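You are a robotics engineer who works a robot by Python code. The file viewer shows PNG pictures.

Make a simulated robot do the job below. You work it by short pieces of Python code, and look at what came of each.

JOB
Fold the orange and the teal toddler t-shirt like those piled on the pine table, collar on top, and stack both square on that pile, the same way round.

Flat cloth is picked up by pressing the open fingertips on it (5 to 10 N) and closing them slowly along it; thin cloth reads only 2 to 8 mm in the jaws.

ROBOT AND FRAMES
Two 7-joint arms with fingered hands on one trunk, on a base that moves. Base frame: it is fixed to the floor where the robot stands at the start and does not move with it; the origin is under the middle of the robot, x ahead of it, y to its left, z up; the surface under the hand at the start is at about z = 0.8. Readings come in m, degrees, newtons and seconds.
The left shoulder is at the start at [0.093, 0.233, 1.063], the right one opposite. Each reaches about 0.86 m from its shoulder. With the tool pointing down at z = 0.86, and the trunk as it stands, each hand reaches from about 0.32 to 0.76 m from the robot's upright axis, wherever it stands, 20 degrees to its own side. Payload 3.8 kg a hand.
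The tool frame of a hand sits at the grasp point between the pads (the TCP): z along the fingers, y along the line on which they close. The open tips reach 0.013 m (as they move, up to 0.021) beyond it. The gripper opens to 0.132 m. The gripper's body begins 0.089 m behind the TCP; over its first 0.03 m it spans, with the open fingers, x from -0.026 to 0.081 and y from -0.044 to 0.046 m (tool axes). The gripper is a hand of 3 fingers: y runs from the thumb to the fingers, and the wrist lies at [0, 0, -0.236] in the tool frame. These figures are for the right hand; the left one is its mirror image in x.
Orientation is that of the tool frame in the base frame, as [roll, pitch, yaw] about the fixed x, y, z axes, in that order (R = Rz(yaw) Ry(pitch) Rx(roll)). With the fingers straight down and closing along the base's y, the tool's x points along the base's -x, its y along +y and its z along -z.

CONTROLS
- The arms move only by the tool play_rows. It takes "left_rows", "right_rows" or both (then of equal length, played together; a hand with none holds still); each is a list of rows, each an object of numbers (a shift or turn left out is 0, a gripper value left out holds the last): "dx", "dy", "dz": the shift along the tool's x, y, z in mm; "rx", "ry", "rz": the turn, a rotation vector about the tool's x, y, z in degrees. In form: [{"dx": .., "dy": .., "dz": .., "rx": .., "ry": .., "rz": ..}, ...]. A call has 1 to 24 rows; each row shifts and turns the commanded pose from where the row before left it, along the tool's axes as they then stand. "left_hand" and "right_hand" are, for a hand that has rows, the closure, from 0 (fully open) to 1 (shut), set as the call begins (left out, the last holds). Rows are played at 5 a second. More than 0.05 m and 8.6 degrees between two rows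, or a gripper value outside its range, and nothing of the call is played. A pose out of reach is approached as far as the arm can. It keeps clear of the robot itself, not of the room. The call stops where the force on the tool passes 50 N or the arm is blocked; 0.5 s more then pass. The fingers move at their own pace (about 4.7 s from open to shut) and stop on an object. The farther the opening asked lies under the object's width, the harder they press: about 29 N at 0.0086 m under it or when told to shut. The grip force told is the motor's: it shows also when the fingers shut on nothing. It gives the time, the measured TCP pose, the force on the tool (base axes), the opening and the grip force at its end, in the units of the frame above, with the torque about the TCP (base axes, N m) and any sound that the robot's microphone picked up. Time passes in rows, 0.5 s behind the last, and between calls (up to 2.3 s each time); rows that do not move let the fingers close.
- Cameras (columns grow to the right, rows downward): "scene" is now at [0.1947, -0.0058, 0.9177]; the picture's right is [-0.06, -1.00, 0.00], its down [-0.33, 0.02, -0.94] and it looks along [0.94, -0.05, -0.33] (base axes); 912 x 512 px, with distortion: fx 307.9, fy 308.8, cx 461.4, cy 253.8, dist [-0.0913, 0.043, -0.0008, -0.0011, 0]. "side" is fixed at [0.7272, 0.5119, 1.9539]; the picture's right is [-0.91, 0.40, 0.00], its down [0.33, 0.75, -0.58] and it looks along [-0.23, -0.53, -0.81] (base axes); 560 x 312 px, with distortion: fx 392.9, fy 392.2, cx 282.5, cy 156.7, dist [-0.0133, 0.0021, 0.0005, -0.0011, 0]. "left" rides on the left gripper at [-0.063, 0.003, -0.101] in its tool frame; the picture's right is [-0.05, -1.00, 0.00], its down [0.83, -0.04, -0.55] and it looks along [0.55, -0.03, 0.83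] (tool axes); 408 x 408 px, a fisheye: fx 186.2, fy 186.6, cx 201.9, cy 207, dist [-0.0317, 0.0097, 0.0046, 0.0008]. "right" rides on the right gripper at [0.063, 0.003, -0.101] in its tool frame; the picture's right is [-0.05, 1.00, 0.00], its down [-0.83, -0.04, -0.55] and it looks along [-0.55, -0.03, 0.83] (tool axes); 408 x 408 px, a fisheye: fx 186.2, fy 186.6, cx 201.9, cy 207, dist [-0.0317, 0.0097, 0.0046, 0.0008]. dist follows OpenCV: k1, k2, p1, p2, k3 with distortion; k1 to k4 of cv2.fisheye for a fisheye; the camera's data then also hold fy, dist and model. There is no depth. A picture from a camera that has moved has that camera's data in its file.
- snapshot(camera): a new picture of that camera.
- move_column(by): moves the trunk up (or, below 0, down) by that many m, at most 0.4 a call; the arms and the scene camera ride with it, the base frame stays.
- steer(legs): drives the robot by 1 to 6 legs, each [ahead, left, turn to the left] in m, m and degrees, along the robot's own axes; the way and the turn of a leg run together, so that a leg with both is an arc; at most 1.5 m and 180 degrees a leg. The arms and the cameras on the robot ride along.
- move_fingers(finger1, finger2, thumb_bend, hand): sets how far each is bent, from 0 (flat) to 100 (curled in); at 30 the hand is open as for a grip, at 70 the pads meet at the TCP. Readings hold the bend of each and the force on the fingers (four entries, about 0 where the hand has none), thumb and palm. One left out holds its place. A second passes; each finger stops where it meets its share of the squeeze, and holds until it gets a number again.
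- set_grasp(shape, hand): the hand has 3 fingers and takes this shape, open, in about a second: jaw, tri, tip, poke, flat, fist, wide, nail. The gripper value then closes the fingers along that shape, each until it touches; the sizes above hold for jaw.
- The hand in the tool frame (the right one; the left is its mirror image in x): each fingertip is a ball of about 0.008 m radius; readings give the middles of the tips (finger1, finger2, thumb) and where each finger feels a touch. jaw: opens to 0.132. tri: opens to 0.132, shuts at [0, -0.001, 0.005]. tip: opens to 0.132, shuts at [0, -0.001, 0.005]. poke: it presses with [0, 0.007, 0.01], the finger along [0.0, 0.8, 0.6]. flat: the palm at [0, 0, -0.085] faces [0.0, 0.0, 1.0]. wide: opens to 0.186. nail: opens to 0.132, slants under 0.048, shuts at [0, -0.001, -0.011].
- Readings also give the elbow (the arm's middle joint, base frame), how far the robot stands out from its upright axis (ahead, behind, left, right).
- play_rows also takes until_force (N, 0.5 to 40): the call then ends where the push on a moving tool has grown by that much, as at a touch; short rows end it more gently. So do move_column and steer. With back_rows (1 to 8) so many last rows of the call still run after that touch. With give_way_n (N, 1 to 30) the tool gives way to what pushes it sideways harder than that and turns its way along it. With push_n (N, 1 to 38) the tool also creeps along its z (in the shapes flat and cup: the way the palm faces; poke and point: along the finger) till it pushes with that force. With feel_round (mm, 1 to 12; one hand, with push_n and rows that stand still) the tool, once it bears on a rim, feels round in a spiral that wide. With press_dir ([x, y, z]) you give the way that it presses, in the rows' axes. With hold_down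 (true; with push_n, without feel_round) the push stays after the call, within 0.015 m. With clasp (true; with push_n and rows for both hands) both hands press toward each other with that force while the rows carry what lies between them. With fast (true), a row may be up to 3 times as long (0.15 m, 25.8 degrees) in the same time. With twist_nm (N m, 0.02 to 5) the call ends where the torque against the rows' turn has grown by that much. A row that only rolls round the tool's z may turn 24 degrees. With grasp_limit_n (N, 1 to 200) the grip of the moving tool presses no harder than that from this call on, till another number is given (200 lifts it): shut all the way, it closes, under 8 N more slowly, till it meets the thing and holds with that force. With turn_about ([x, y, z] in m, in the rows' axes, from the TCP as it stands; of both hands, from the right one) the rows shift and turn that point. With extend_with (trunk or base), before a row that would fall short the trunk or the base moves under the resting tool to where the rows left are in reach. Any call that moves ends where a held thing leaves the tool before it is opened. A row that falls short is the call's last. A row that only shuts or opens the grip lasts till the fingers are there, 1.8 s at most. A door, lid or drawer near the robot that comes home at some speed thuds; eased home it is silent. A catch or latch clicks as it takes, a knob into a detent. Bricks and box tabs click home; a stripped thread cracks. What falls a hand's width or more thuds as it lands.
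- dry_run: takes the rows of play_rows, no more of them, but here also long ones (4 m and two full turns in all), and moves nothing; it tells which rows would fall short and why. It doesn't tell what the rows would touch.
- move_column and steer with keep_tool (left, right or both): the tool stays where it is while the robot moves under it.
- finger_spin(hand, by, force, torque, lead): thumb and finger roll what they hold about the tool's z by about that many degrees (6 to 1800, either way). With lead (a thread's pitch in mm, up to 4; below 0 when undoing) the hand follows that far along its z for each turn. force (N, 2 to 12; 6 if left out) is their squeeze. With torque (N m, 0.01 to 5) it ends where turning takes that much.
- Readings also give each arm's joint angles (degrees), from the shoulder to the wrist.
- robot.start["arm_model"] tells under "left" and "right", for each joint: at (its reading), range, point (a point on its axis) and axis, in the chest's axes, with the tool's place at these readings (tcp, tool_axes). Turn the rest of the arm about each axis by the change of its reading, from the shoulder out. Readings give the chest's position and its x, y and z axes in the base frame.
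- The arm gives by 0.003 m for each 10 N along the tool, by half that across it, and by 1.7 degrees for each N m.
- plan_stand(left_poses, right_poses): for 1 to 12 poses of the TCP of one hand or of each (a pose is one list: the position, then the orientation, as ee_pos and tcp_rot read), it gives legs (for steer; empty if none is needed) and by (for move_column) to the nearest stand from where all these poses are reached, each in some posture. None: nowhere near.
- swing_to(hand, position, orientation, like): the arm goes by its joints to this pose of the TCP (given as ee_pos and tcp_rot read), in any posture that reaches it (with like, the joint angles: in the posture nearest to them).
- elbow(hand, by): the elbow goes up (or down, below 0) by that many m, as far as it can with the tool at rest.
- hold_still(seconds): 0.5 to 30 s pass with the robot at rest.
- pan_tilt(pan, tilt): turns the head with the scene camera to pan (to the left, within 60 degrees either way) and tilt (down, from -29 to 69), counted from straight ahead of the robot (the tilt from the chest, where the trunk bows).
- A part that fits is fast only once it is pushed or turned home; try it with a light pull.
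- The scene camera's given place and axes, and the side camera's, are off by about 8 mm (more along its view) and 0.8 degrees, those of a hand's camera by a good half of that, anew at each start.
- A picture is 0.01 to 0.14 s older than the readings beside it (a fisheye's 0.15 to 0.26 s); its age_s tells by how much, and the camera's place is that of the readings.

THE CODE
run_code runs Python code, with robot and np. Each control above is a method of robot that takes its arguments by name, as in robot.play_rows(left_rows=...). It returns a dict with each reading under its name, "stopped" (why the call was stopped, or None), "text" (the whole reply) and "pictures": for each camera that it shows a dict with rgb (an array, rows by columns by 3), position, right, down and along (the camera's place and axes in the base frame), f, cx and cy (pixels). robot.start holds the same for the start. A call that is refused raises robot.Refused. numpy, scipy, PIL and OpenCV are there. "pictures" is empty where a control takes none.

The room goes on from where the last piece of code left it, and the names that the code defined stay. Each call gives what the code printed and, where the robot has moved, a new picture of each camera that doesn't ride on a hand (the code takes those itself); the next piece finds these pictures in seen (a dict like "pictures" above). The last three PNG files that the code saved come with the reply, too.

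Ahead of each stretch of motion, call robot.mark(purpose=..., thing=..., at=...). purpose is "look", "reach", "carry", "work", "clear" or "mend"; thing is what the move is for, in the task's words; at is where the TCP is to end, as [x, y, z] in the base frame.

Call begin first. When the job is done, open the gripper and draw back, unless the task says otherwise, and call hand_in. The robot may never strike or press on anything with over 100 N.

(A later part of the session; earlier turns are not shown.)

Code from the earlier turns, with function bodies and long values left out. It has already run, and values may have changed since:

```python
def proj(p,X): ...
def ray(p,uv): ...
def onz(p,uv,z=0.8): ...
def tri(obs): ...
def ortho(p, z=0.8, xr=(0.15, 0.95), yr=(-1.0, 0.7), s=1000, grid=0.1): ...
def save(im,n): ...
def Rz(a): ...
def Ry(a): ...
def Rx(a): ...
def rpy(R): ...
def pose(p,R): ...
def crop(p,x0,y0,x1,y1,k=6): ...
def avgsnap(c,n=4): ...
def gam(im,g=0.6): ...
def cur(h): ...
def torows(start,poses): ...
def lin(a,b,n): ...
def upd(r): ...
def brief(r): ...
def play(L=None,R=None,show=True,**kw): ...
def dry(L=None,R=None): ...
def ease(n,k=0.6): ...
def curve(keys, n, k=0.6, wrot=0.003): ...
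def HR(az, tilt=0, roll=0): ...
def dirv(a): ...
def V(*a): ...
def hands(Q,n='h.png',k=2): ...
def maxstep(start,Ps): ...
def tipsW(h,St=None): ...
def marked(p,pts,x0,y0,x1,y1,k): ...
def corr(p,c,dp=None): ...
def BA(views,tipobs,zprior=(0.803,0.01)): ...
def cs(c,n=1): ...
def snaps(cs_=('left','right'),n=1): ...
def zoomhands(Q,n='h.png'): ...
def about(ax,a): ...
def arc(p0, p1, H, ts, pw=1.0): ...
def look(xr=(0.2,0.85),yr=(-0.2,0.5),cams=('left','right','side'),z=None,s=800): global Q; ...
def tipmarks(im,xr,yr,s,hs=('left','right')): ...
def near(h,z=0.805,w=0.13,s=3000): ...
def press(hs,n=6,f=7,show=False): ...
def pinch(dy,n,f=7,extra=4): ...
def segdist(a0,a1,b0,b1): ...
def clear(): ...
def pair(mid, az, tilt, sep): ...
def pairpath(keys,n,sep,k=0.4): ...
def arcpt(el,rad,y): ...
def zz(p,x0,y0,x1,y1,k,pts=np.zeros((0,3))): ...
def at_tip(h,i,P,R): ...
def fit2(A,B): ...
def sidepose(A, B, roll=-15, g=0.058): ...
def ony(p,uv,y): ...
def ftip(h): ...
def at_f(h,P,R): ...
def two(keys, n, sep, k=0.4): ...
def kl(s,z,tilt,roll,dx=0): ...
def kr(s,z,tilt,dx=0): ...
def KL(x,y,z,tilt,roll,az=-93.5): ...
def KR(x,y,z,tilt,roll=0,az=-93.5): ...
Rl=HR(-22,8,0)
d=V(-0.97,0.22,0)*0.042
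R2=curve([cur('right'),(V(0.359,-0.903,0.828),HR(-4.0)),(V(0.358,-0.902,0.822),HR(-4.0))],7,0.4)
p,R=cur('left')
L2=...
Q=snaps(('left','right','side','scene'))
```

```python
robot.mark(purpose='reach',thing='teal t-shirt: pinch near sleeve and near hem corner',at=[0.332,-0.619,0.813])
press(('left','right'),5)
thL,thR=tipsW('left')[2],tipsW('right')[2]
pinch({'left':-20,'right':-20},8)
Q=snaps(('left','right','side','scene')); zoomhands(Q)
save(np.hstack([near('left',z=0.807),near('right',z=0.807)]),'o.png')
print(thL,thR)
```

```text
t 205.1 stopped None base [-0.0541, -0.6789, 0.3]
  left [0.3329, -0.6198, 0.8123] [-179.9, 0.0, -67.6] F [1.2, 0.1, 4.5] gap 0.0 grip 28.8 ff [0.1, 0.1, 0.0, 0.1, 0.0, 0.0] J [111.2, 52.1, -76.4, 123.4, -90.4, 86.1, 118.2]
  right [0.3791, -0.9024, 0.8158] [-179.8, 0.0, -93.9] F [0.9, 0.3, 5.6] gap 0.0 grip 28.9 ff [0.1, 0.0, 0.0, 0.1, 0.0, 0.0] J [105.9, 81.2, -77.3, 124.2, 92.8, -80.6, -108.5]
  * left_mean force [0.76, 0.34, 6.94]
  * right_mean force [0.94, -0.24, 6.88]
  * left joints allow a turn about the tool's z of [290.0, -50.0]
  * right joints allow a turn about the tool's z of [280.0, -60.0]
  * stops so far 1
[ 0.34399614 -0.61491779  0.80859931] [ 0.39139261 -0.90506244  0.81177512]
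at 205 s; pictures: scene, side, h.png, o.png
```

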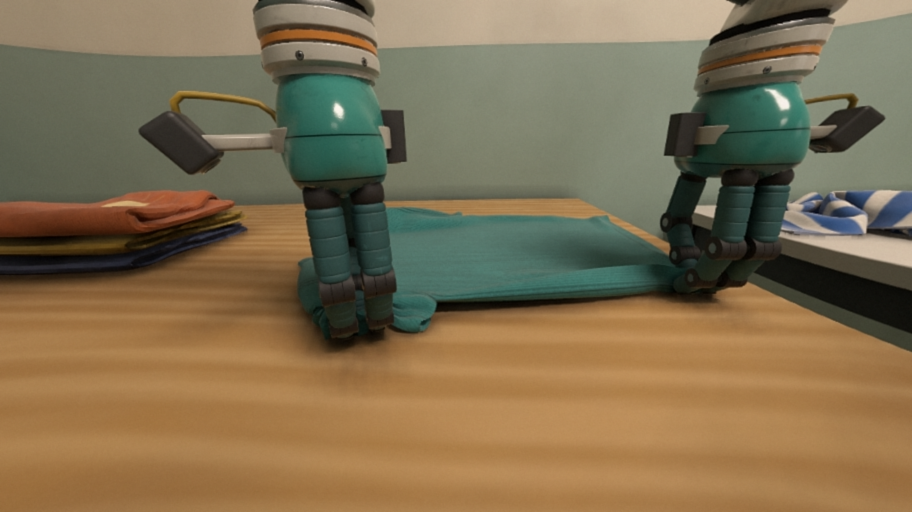

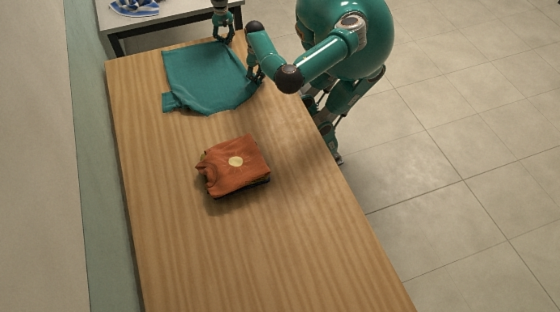

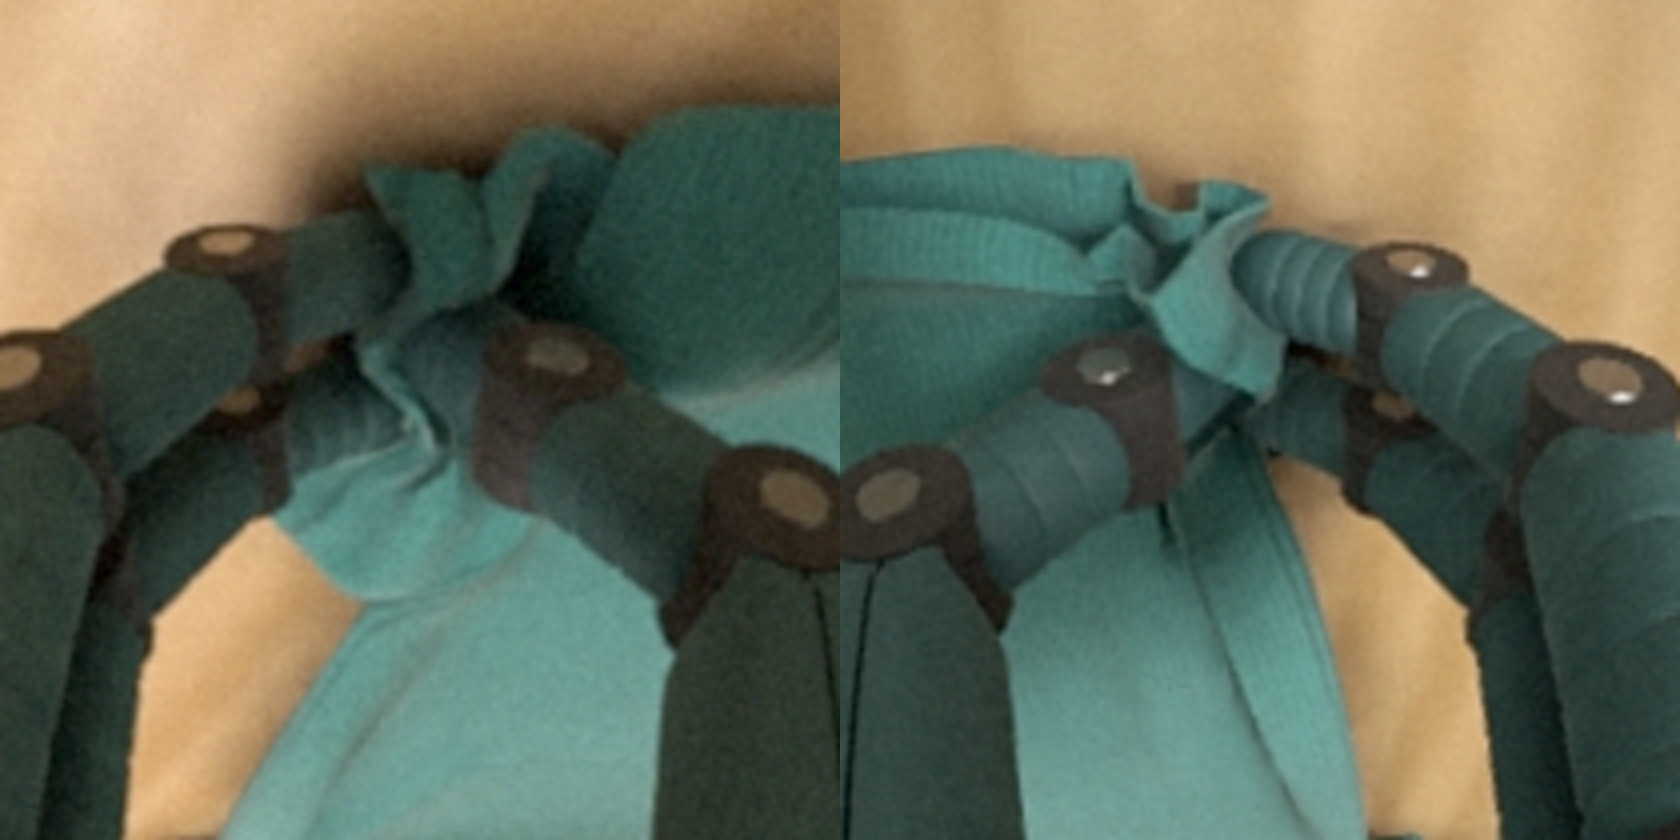

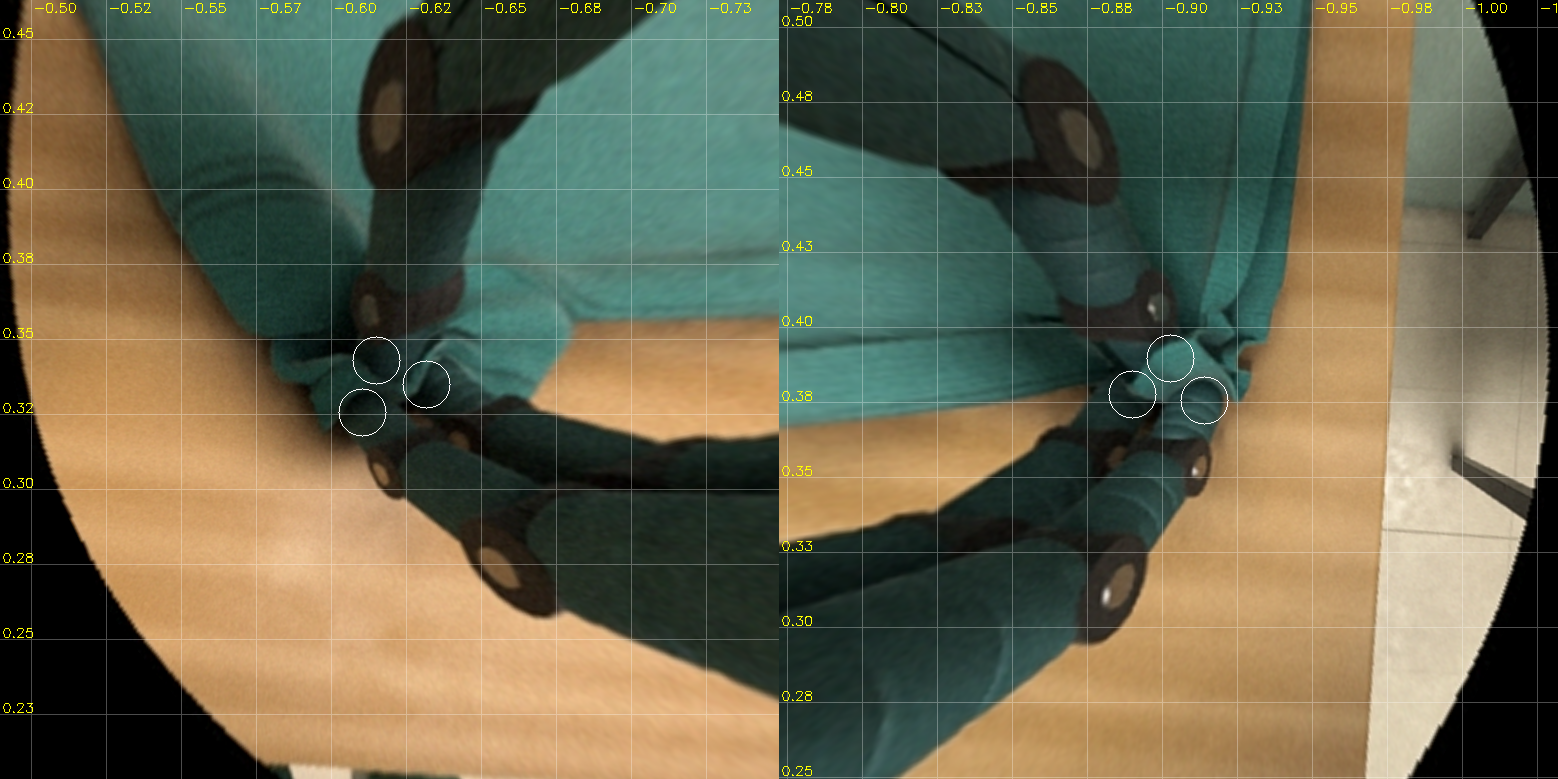

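```python
pl,pr=cur('left')[0],cur('right')[0]
dl=V(-0.076,0.046,0); dr=V(-0.066,0.040,0)
L2=curve([cur('left'),(pl+dl*0.15+V(0,0,0.014),HR(21,1)),(pl+dl+V(0,0,0.022),HR(18,7))],9,0.5)
R2=curve([cur('right'),(pr+dr*0.15+V(0,0,0.012),HR(-4,0)),(pr+dr+V(0,0,0.019),HR(-4,2))],9,0.5)
t=robot.dry_run(left_rows=torows(cur('left'),L2),right_rows=torows(cur('right'),R2))['text']; print(t[:300])
if 'every row is in reach' in t:
    robot.mark(purpose='work',thing='teal t-shirt: draw it nearer and smooth',at=[float(v) for v in L2[-1][0]])
    play(L2,R2)
    look((0.18,0.78),(-0.98,-0.4),cams=('left','right'),s=1300,z=0.806)
    save(np.hstack([ortho(Q[c],z=0.806,xr=(0.18,0.78),yr=(-0.98,-0.4),s=1300,grid=0.05) for c in ('side','scene')]),'a.png')
```

```text
every row is in reach
left fingertips at the last pose, as now bent (base frame): [[0.25, -0.563, 0.828], [0.257, -0.585, 0.829], [0.267, -0.57, 0.828]]
right fingertips at the last pose, as now bent (base frame): [[0.308, -0.874, 0.828], [0.311, -0.851, 0.828], [0.322, -0.863, 0.829]]
t 207.3 stopped None base [-0.0542, -0.6789, 0.3]
  left [0.2564, -0.5728, 0.8327] [173.1, 0.2, -72.1] F [0.4, -1.5, -0.8] gap 0.0 grip 29.3 ff [0.0, 0.0, 0.1, 0.0, 0.0, 0.1] J [108.4, 62.9, -71.3, 138.2, -81.5, 84.8, 117.1]
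  right [0.3123, -0.8625, 0.8325] [177.7, -0.1, -94.1] F [-0.1, 0.7, 0.1] gap 0.0 grip 28.8 ff [0.0, 0.1, 0.1, 0.1, 0.0, 0.1] J [108.2, 78.5, -74.8, 135.4, 96.4, -83.3, -94.1]
  * left joints allow a turn about the tool's z of [290.0, -50.0]
  * right joints allow a turn about the tool's z of [260.0, -70.0]
  * stops so far 1
at 207 s; pictures: scene, side, h.png, o.png, a.png
```

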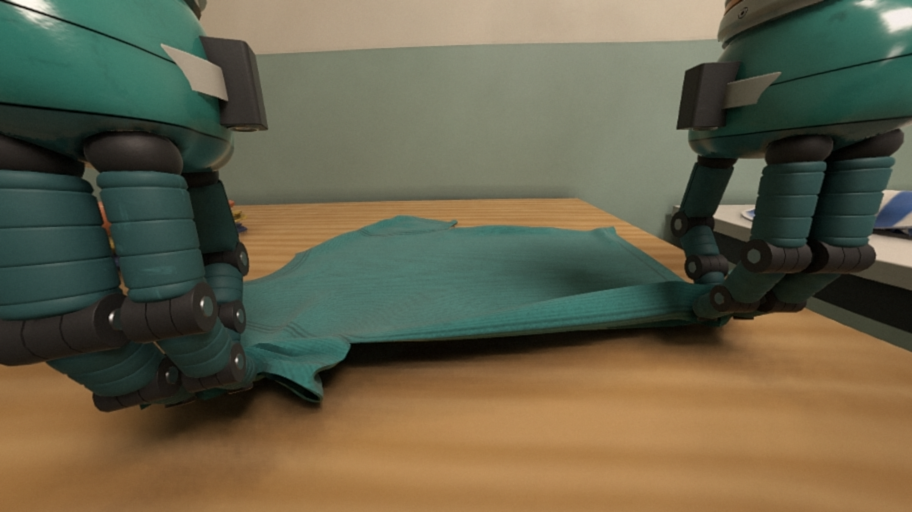

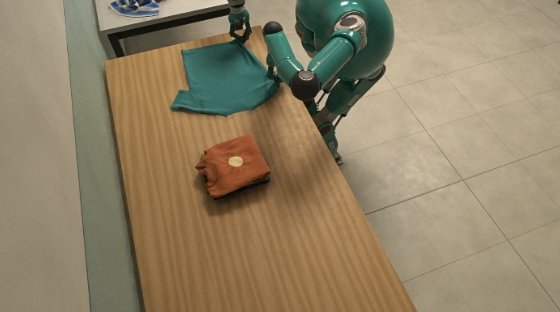

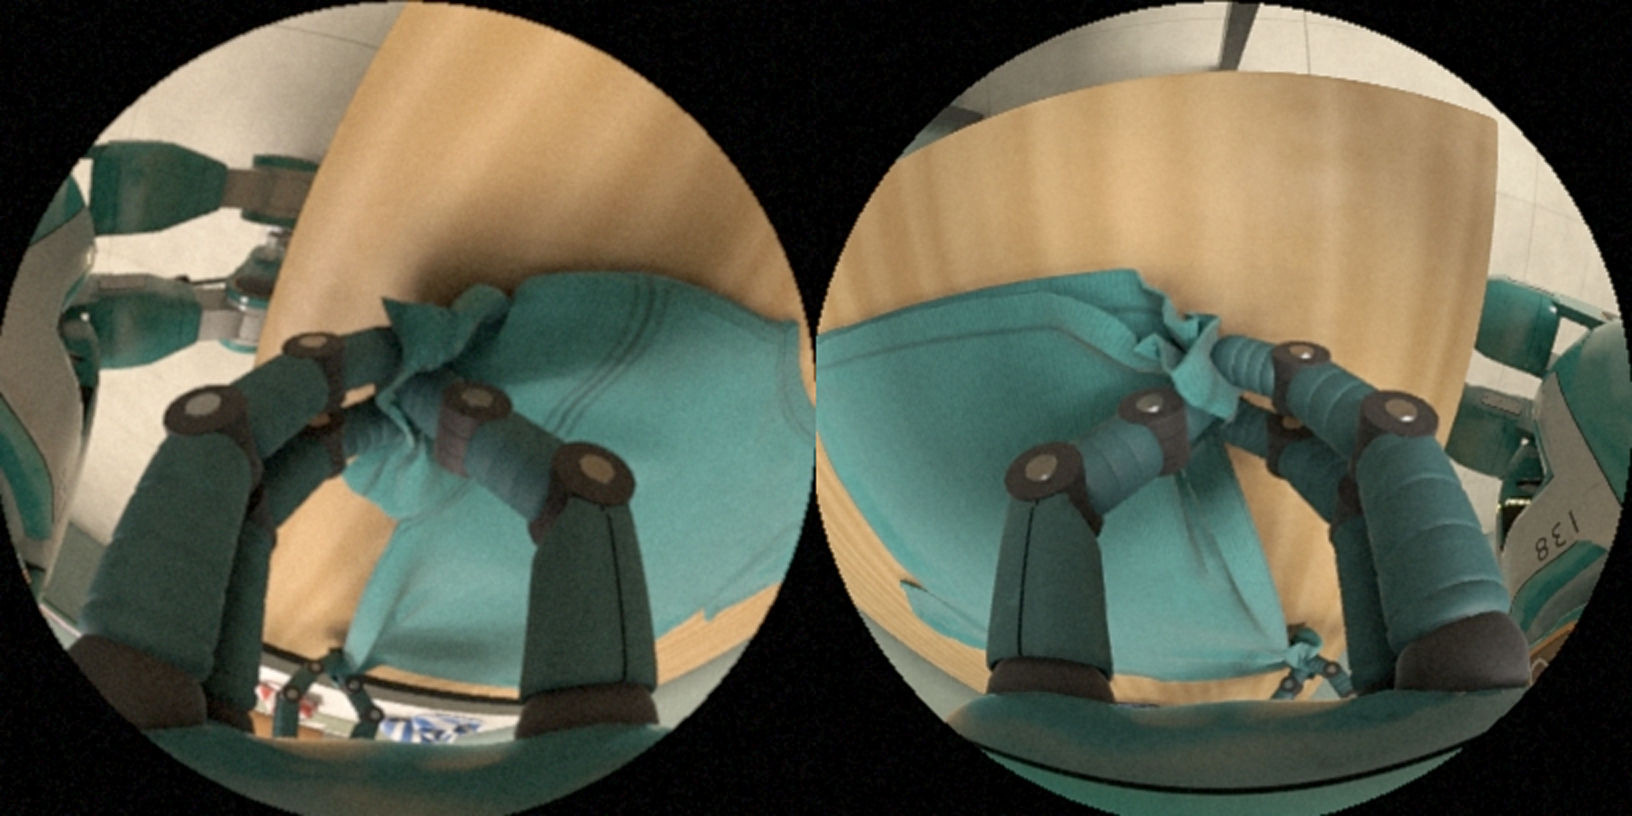

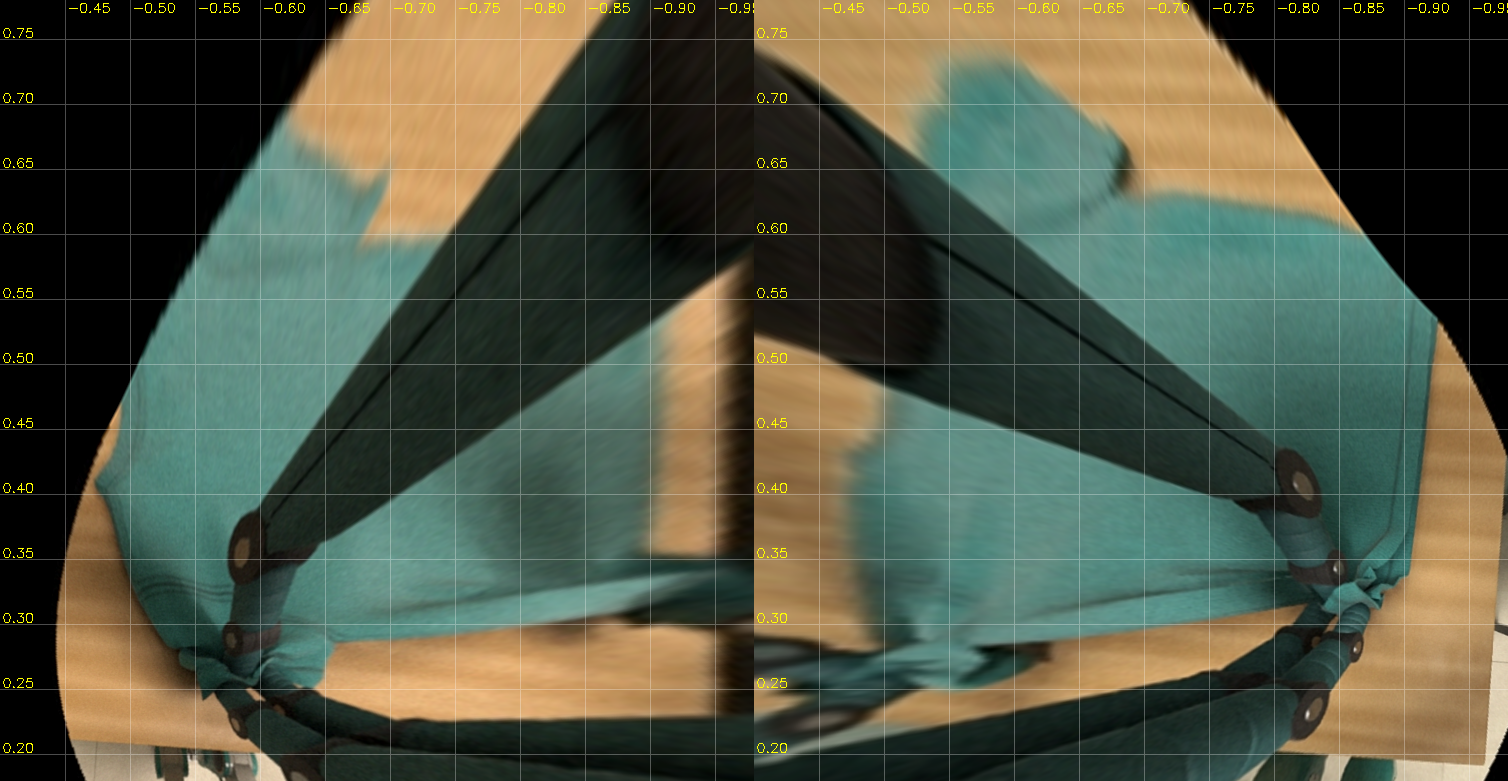

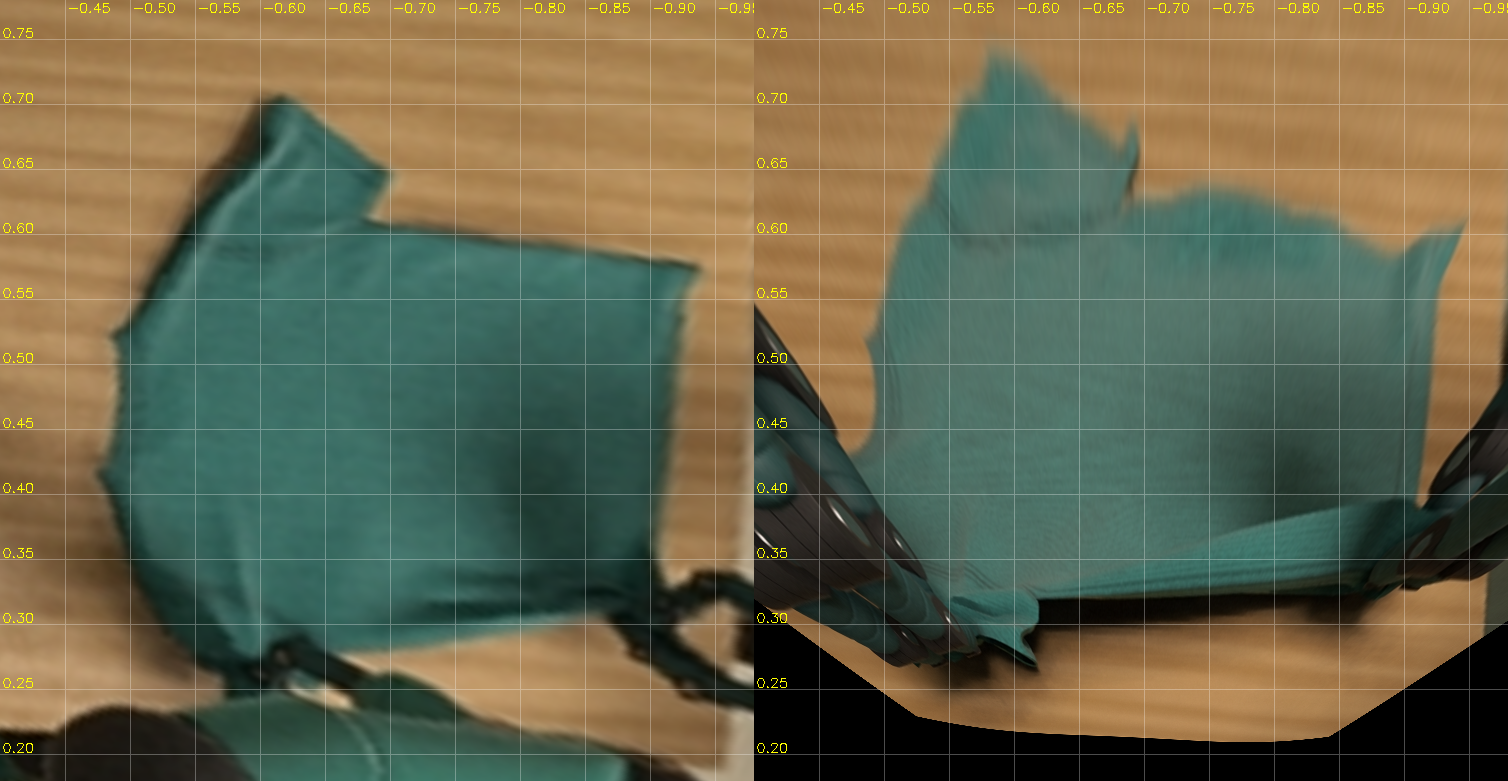

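```python
th=7.1; O=V(0.418,-0.915,0); vv=dirv(-th); uu=dirv(90-th)
def ST(s,t,z): return O+vv*s+uu*t+V(0,0,z)
def st(p): d=np.asarray(p,float)-O; return np.round([d@vv,d@uu],4)
pl,pr=cur('left')[0],cur('right')[0]; print(st(pl),st(pr))
n=16; ts=ease(n,0.5)
eL=ST(-0.004,0.326,0.829); eR=ST(-0.072,0.037,0.828)
aL=arc(pl,eL,0.898,ts); aR=arc(pr,eR,0.853,ts)
L2=[(q,HR(18+(-th-25-18)*t,7+13*t)) for q,t in zip(aL,ts)]
R2=[(q,HR(-4+(-th+4)*t,2+18*t)) for q,t in zip(aR,ts)]
print([round(float(np.linalg.norm(a[0]-b[0])),3) for a,b in zip(L2,R2)],np.linalg.norm(pl-pr))
print(maxstep(cur('left'),L2),maxstep(cur('right'),R2))
t=robot.dry_run(left_rows=torows(cur('left'),L2),right_rows=torows(cur('right'),R2))['text']; print(t[:300])
if 'every row is in reach' in t:
    robot.mark(purpose='work',thing='teal t-shirt: fold the near side in',at=[float(v) for v in L2[-1][0]])
    play(L2,R2)
    look((0.18,0.78),(-0.98,-0.4),cams=('left','right'),s=1300,z=0.808)
    save(np.hstack([ortho(Q[c],z=0.808,xr=(0.18,0.78),yr=(-0.98,-0.4),s=1300,grid=0.05) for c in ('side','scene')]),'a.png')
```

```text
[-0.2027  0.3196] [-0.1114  0.039 ]
[0.294, 0.294, 0.293, 0.291, 0.29, 0.289, 0.289, 0.289, 0.289, 0.29, 0.291, 0.293, 0.294, 0.295, 0.296, 0.297] 0.29504396282588136
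(np.float64(21.342682704109052), np.float64(4.141847741627207)) (np.float64(4.8763140354302585), np.float64(1.4616108312680767))
every row is in reach
left fingertips at the last pose, as now bent (base frame): [[0.457, -0.579, 0.825], [0.445, -0.6, 0.826], [0.463, -0.597, 0.822]]
right fingertips at the last pose, as now bent (base frame): [[0.345, -0.881, 0.825], [0.349, -0.857, 0.825], [0.359, -0.871, 0.822]]
t 211.3 stopped None base [-0.0542, -0.679, 0.3]
  left [0.4548, -0.5916, 0.8285] [159.9, -0.1, -122.3] F [0.2, -0.7, 0.1] gap 0.0 grip 28.8 ff [0.1, 0.0, 0.0, 0.1, 0.1, 0.0] J [116.8, 40.4, -81.6, 76.1, -75.4, 102.0, 29.0]
  right [0.3508, -0.8697, 0.8287] [159.9, 0.4, -97.4] F [0.2, 0.6, 0.1] gap 0.0 grip 29.0 ff [0.0, 0.1, 0.1, 0.1, 0.0, 0.1] J [106.8, 72.9, -76.4, 111.9, 112.0, -89.5, -110.4]
  * left joints allow a turn about the tool's z of [200.0, -150.0]
  * right joints allow a turn about the tool's z of [290.0, -60.0]
  * stops so far 1
at 211 s; pictures: scene, side, h.png, o.png, a.png
```

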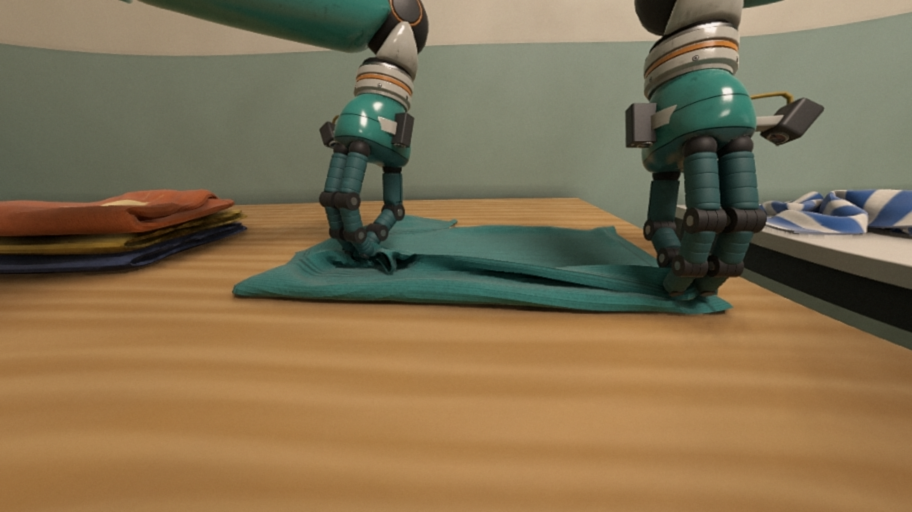

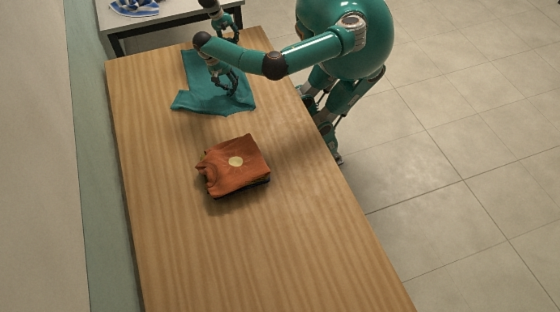

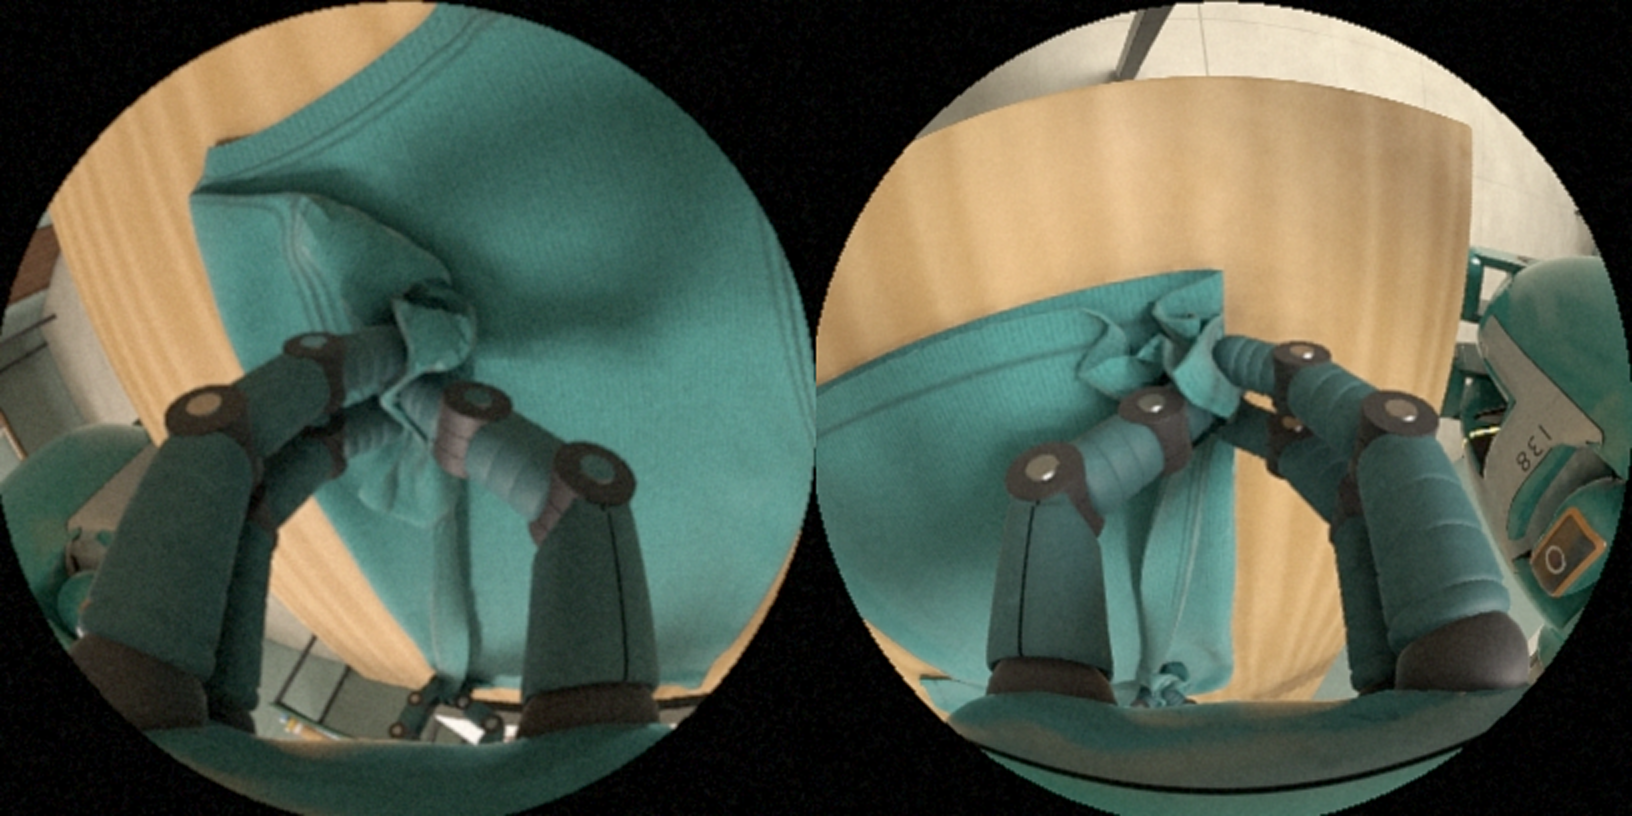

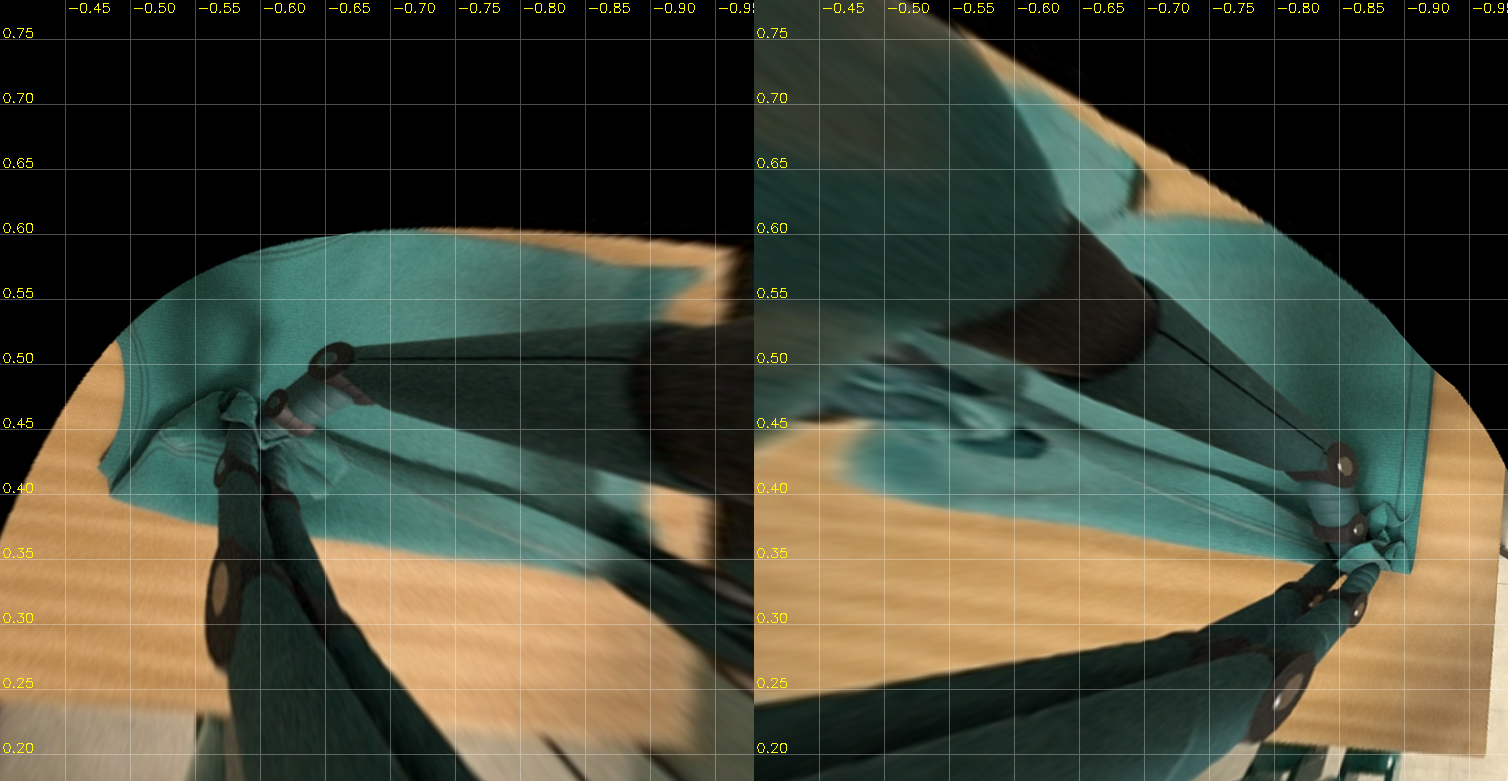

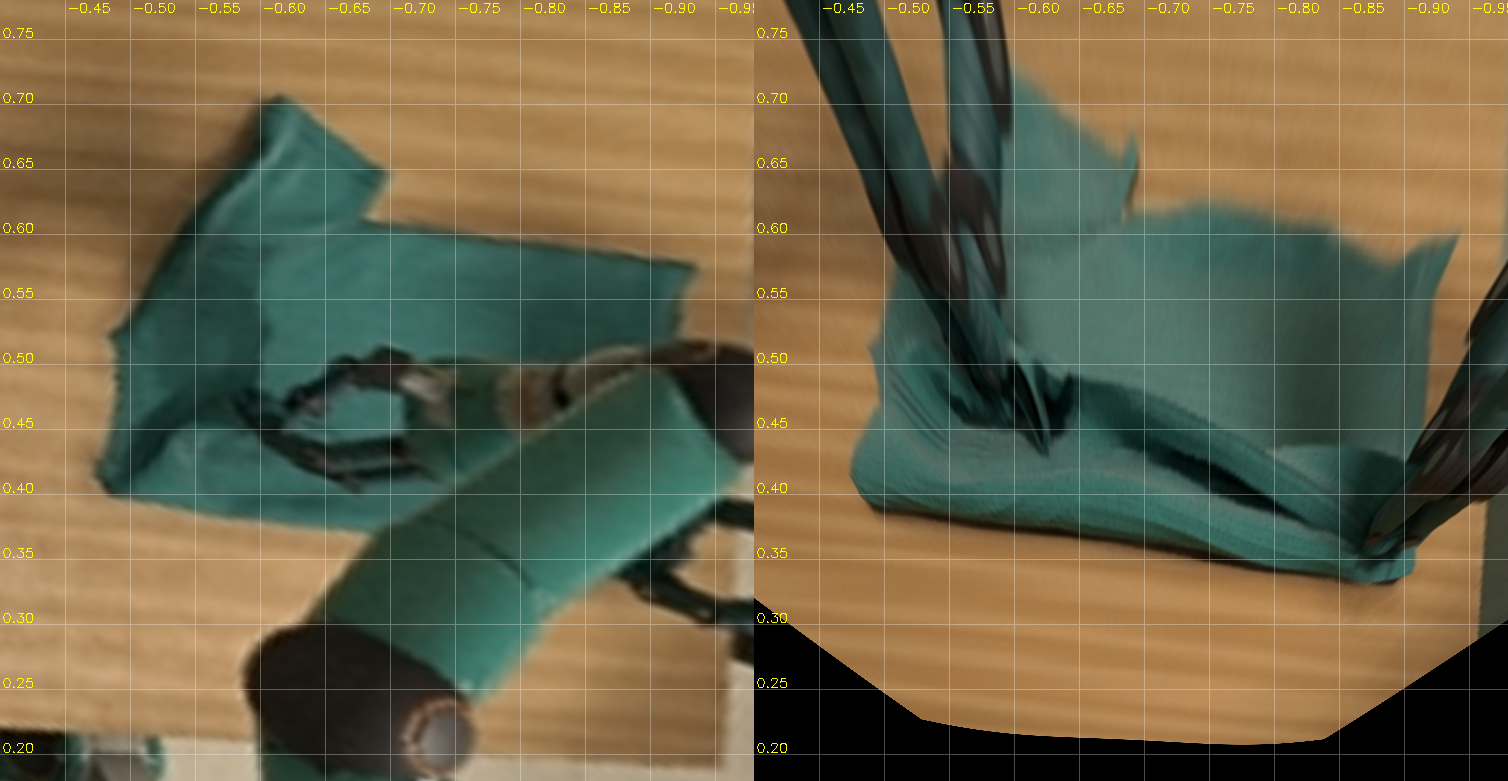

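```python
fl,fr=ftip('left'),ftip('right'); print(fl,fr)
def AF(P,R,y=0.027): return (np.asarray(P,float)-R@V(0,y,0.005),R)
azL,azR=-32.2,-7.3
fl0=cur('left')[0]+cur('left')[1]@V(0,0.008,0.005); fr0=cur('right')[0]+cur('right')[1]@V(0,0.008,0.005)
print(fl0,fr0)
L1=[AF(fl0+V(0,0,-0.002*t),HR(azL,20-20*t),0.008+0.019*min(1,t*1.1)) for t in np.arange(1,8)/7]
R1=[AF(fr0+V(0,0,-0.002*t),HR(azR,20-20*t),0.008+0.019*min(1,t*1.1)) for t in np.arange(1,8)/7]
robot.mark(purpose='clear',thing='teal t-shirt: let go of the near flap',at=[float(v) for v in L1[-1][0]])
play(L1,R1,left_hand=0.72,right_hand=0.72)
Q=snaps(('left','right','side','scene')); zoomhands(Q)
save(np.hstack([near('left',z=0.814),near('right',z=0.814)]),'o.png')
save(zz(Q['scene'],220,190,760,340,3),'a.png'); print(tipsW('left'),tipsW('right'))
```

```text
[ 0.45066082 -0.58940452  0.82504572] [ 0.3465527  -0.86916971  0.82456911]
[ 0.44699553 -0.58667024  0.82655381] [ 0.34164758 -0.86849761  0.82675385]
t 213.3 stopped None base [-0.0541, -0.6789, 0.3]
  left [0.4689, -0.6021, 0.83] [-179.9, -0.4, -122.3] F [-0.3, 0.1, -0.9] gap 0.0383 grip 0.2 ff [0.0, 0.0, 0.0, 0.0, 0.1, 0.0] J [114.8, 50.9, -78.1, 95.2, -85.8, 86.0, 37.1]
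  right [0.3687, -0.8718, 0.8294] [-179.8, 0.0, -97.1] F [0.1, 0.0, 0.1] gap 0.0374 grip 0.0 ff [0.1, 0.0, 0.0, 0.0, 0.0, 0.0] J [108.0, 77.2, -75.3, 126.0, 94.0, -83.3, -99.1]
  * left joints allow a turn about the tool's z of [210.0, -130.0]
  * right joints allow a turn about the tool's z of [270.0, -70.0]
  * stops so far 1
[[ 0.45193707 -0.57804408  0.82557375]
 [ 0.43957934 -0.59815481  0.82533904]
 [ 0.49160587 -0.61672496  0.82584863]] [[ 0.34118503 -0.88086865  0.82450857]
 [ 0.34299949 -0.85660688  0.82400439]
 [ 0.39647461 -0.87546106  0.82539776]]
at 213 s; pictures: scene, side, h.png, o.png, a.png
```

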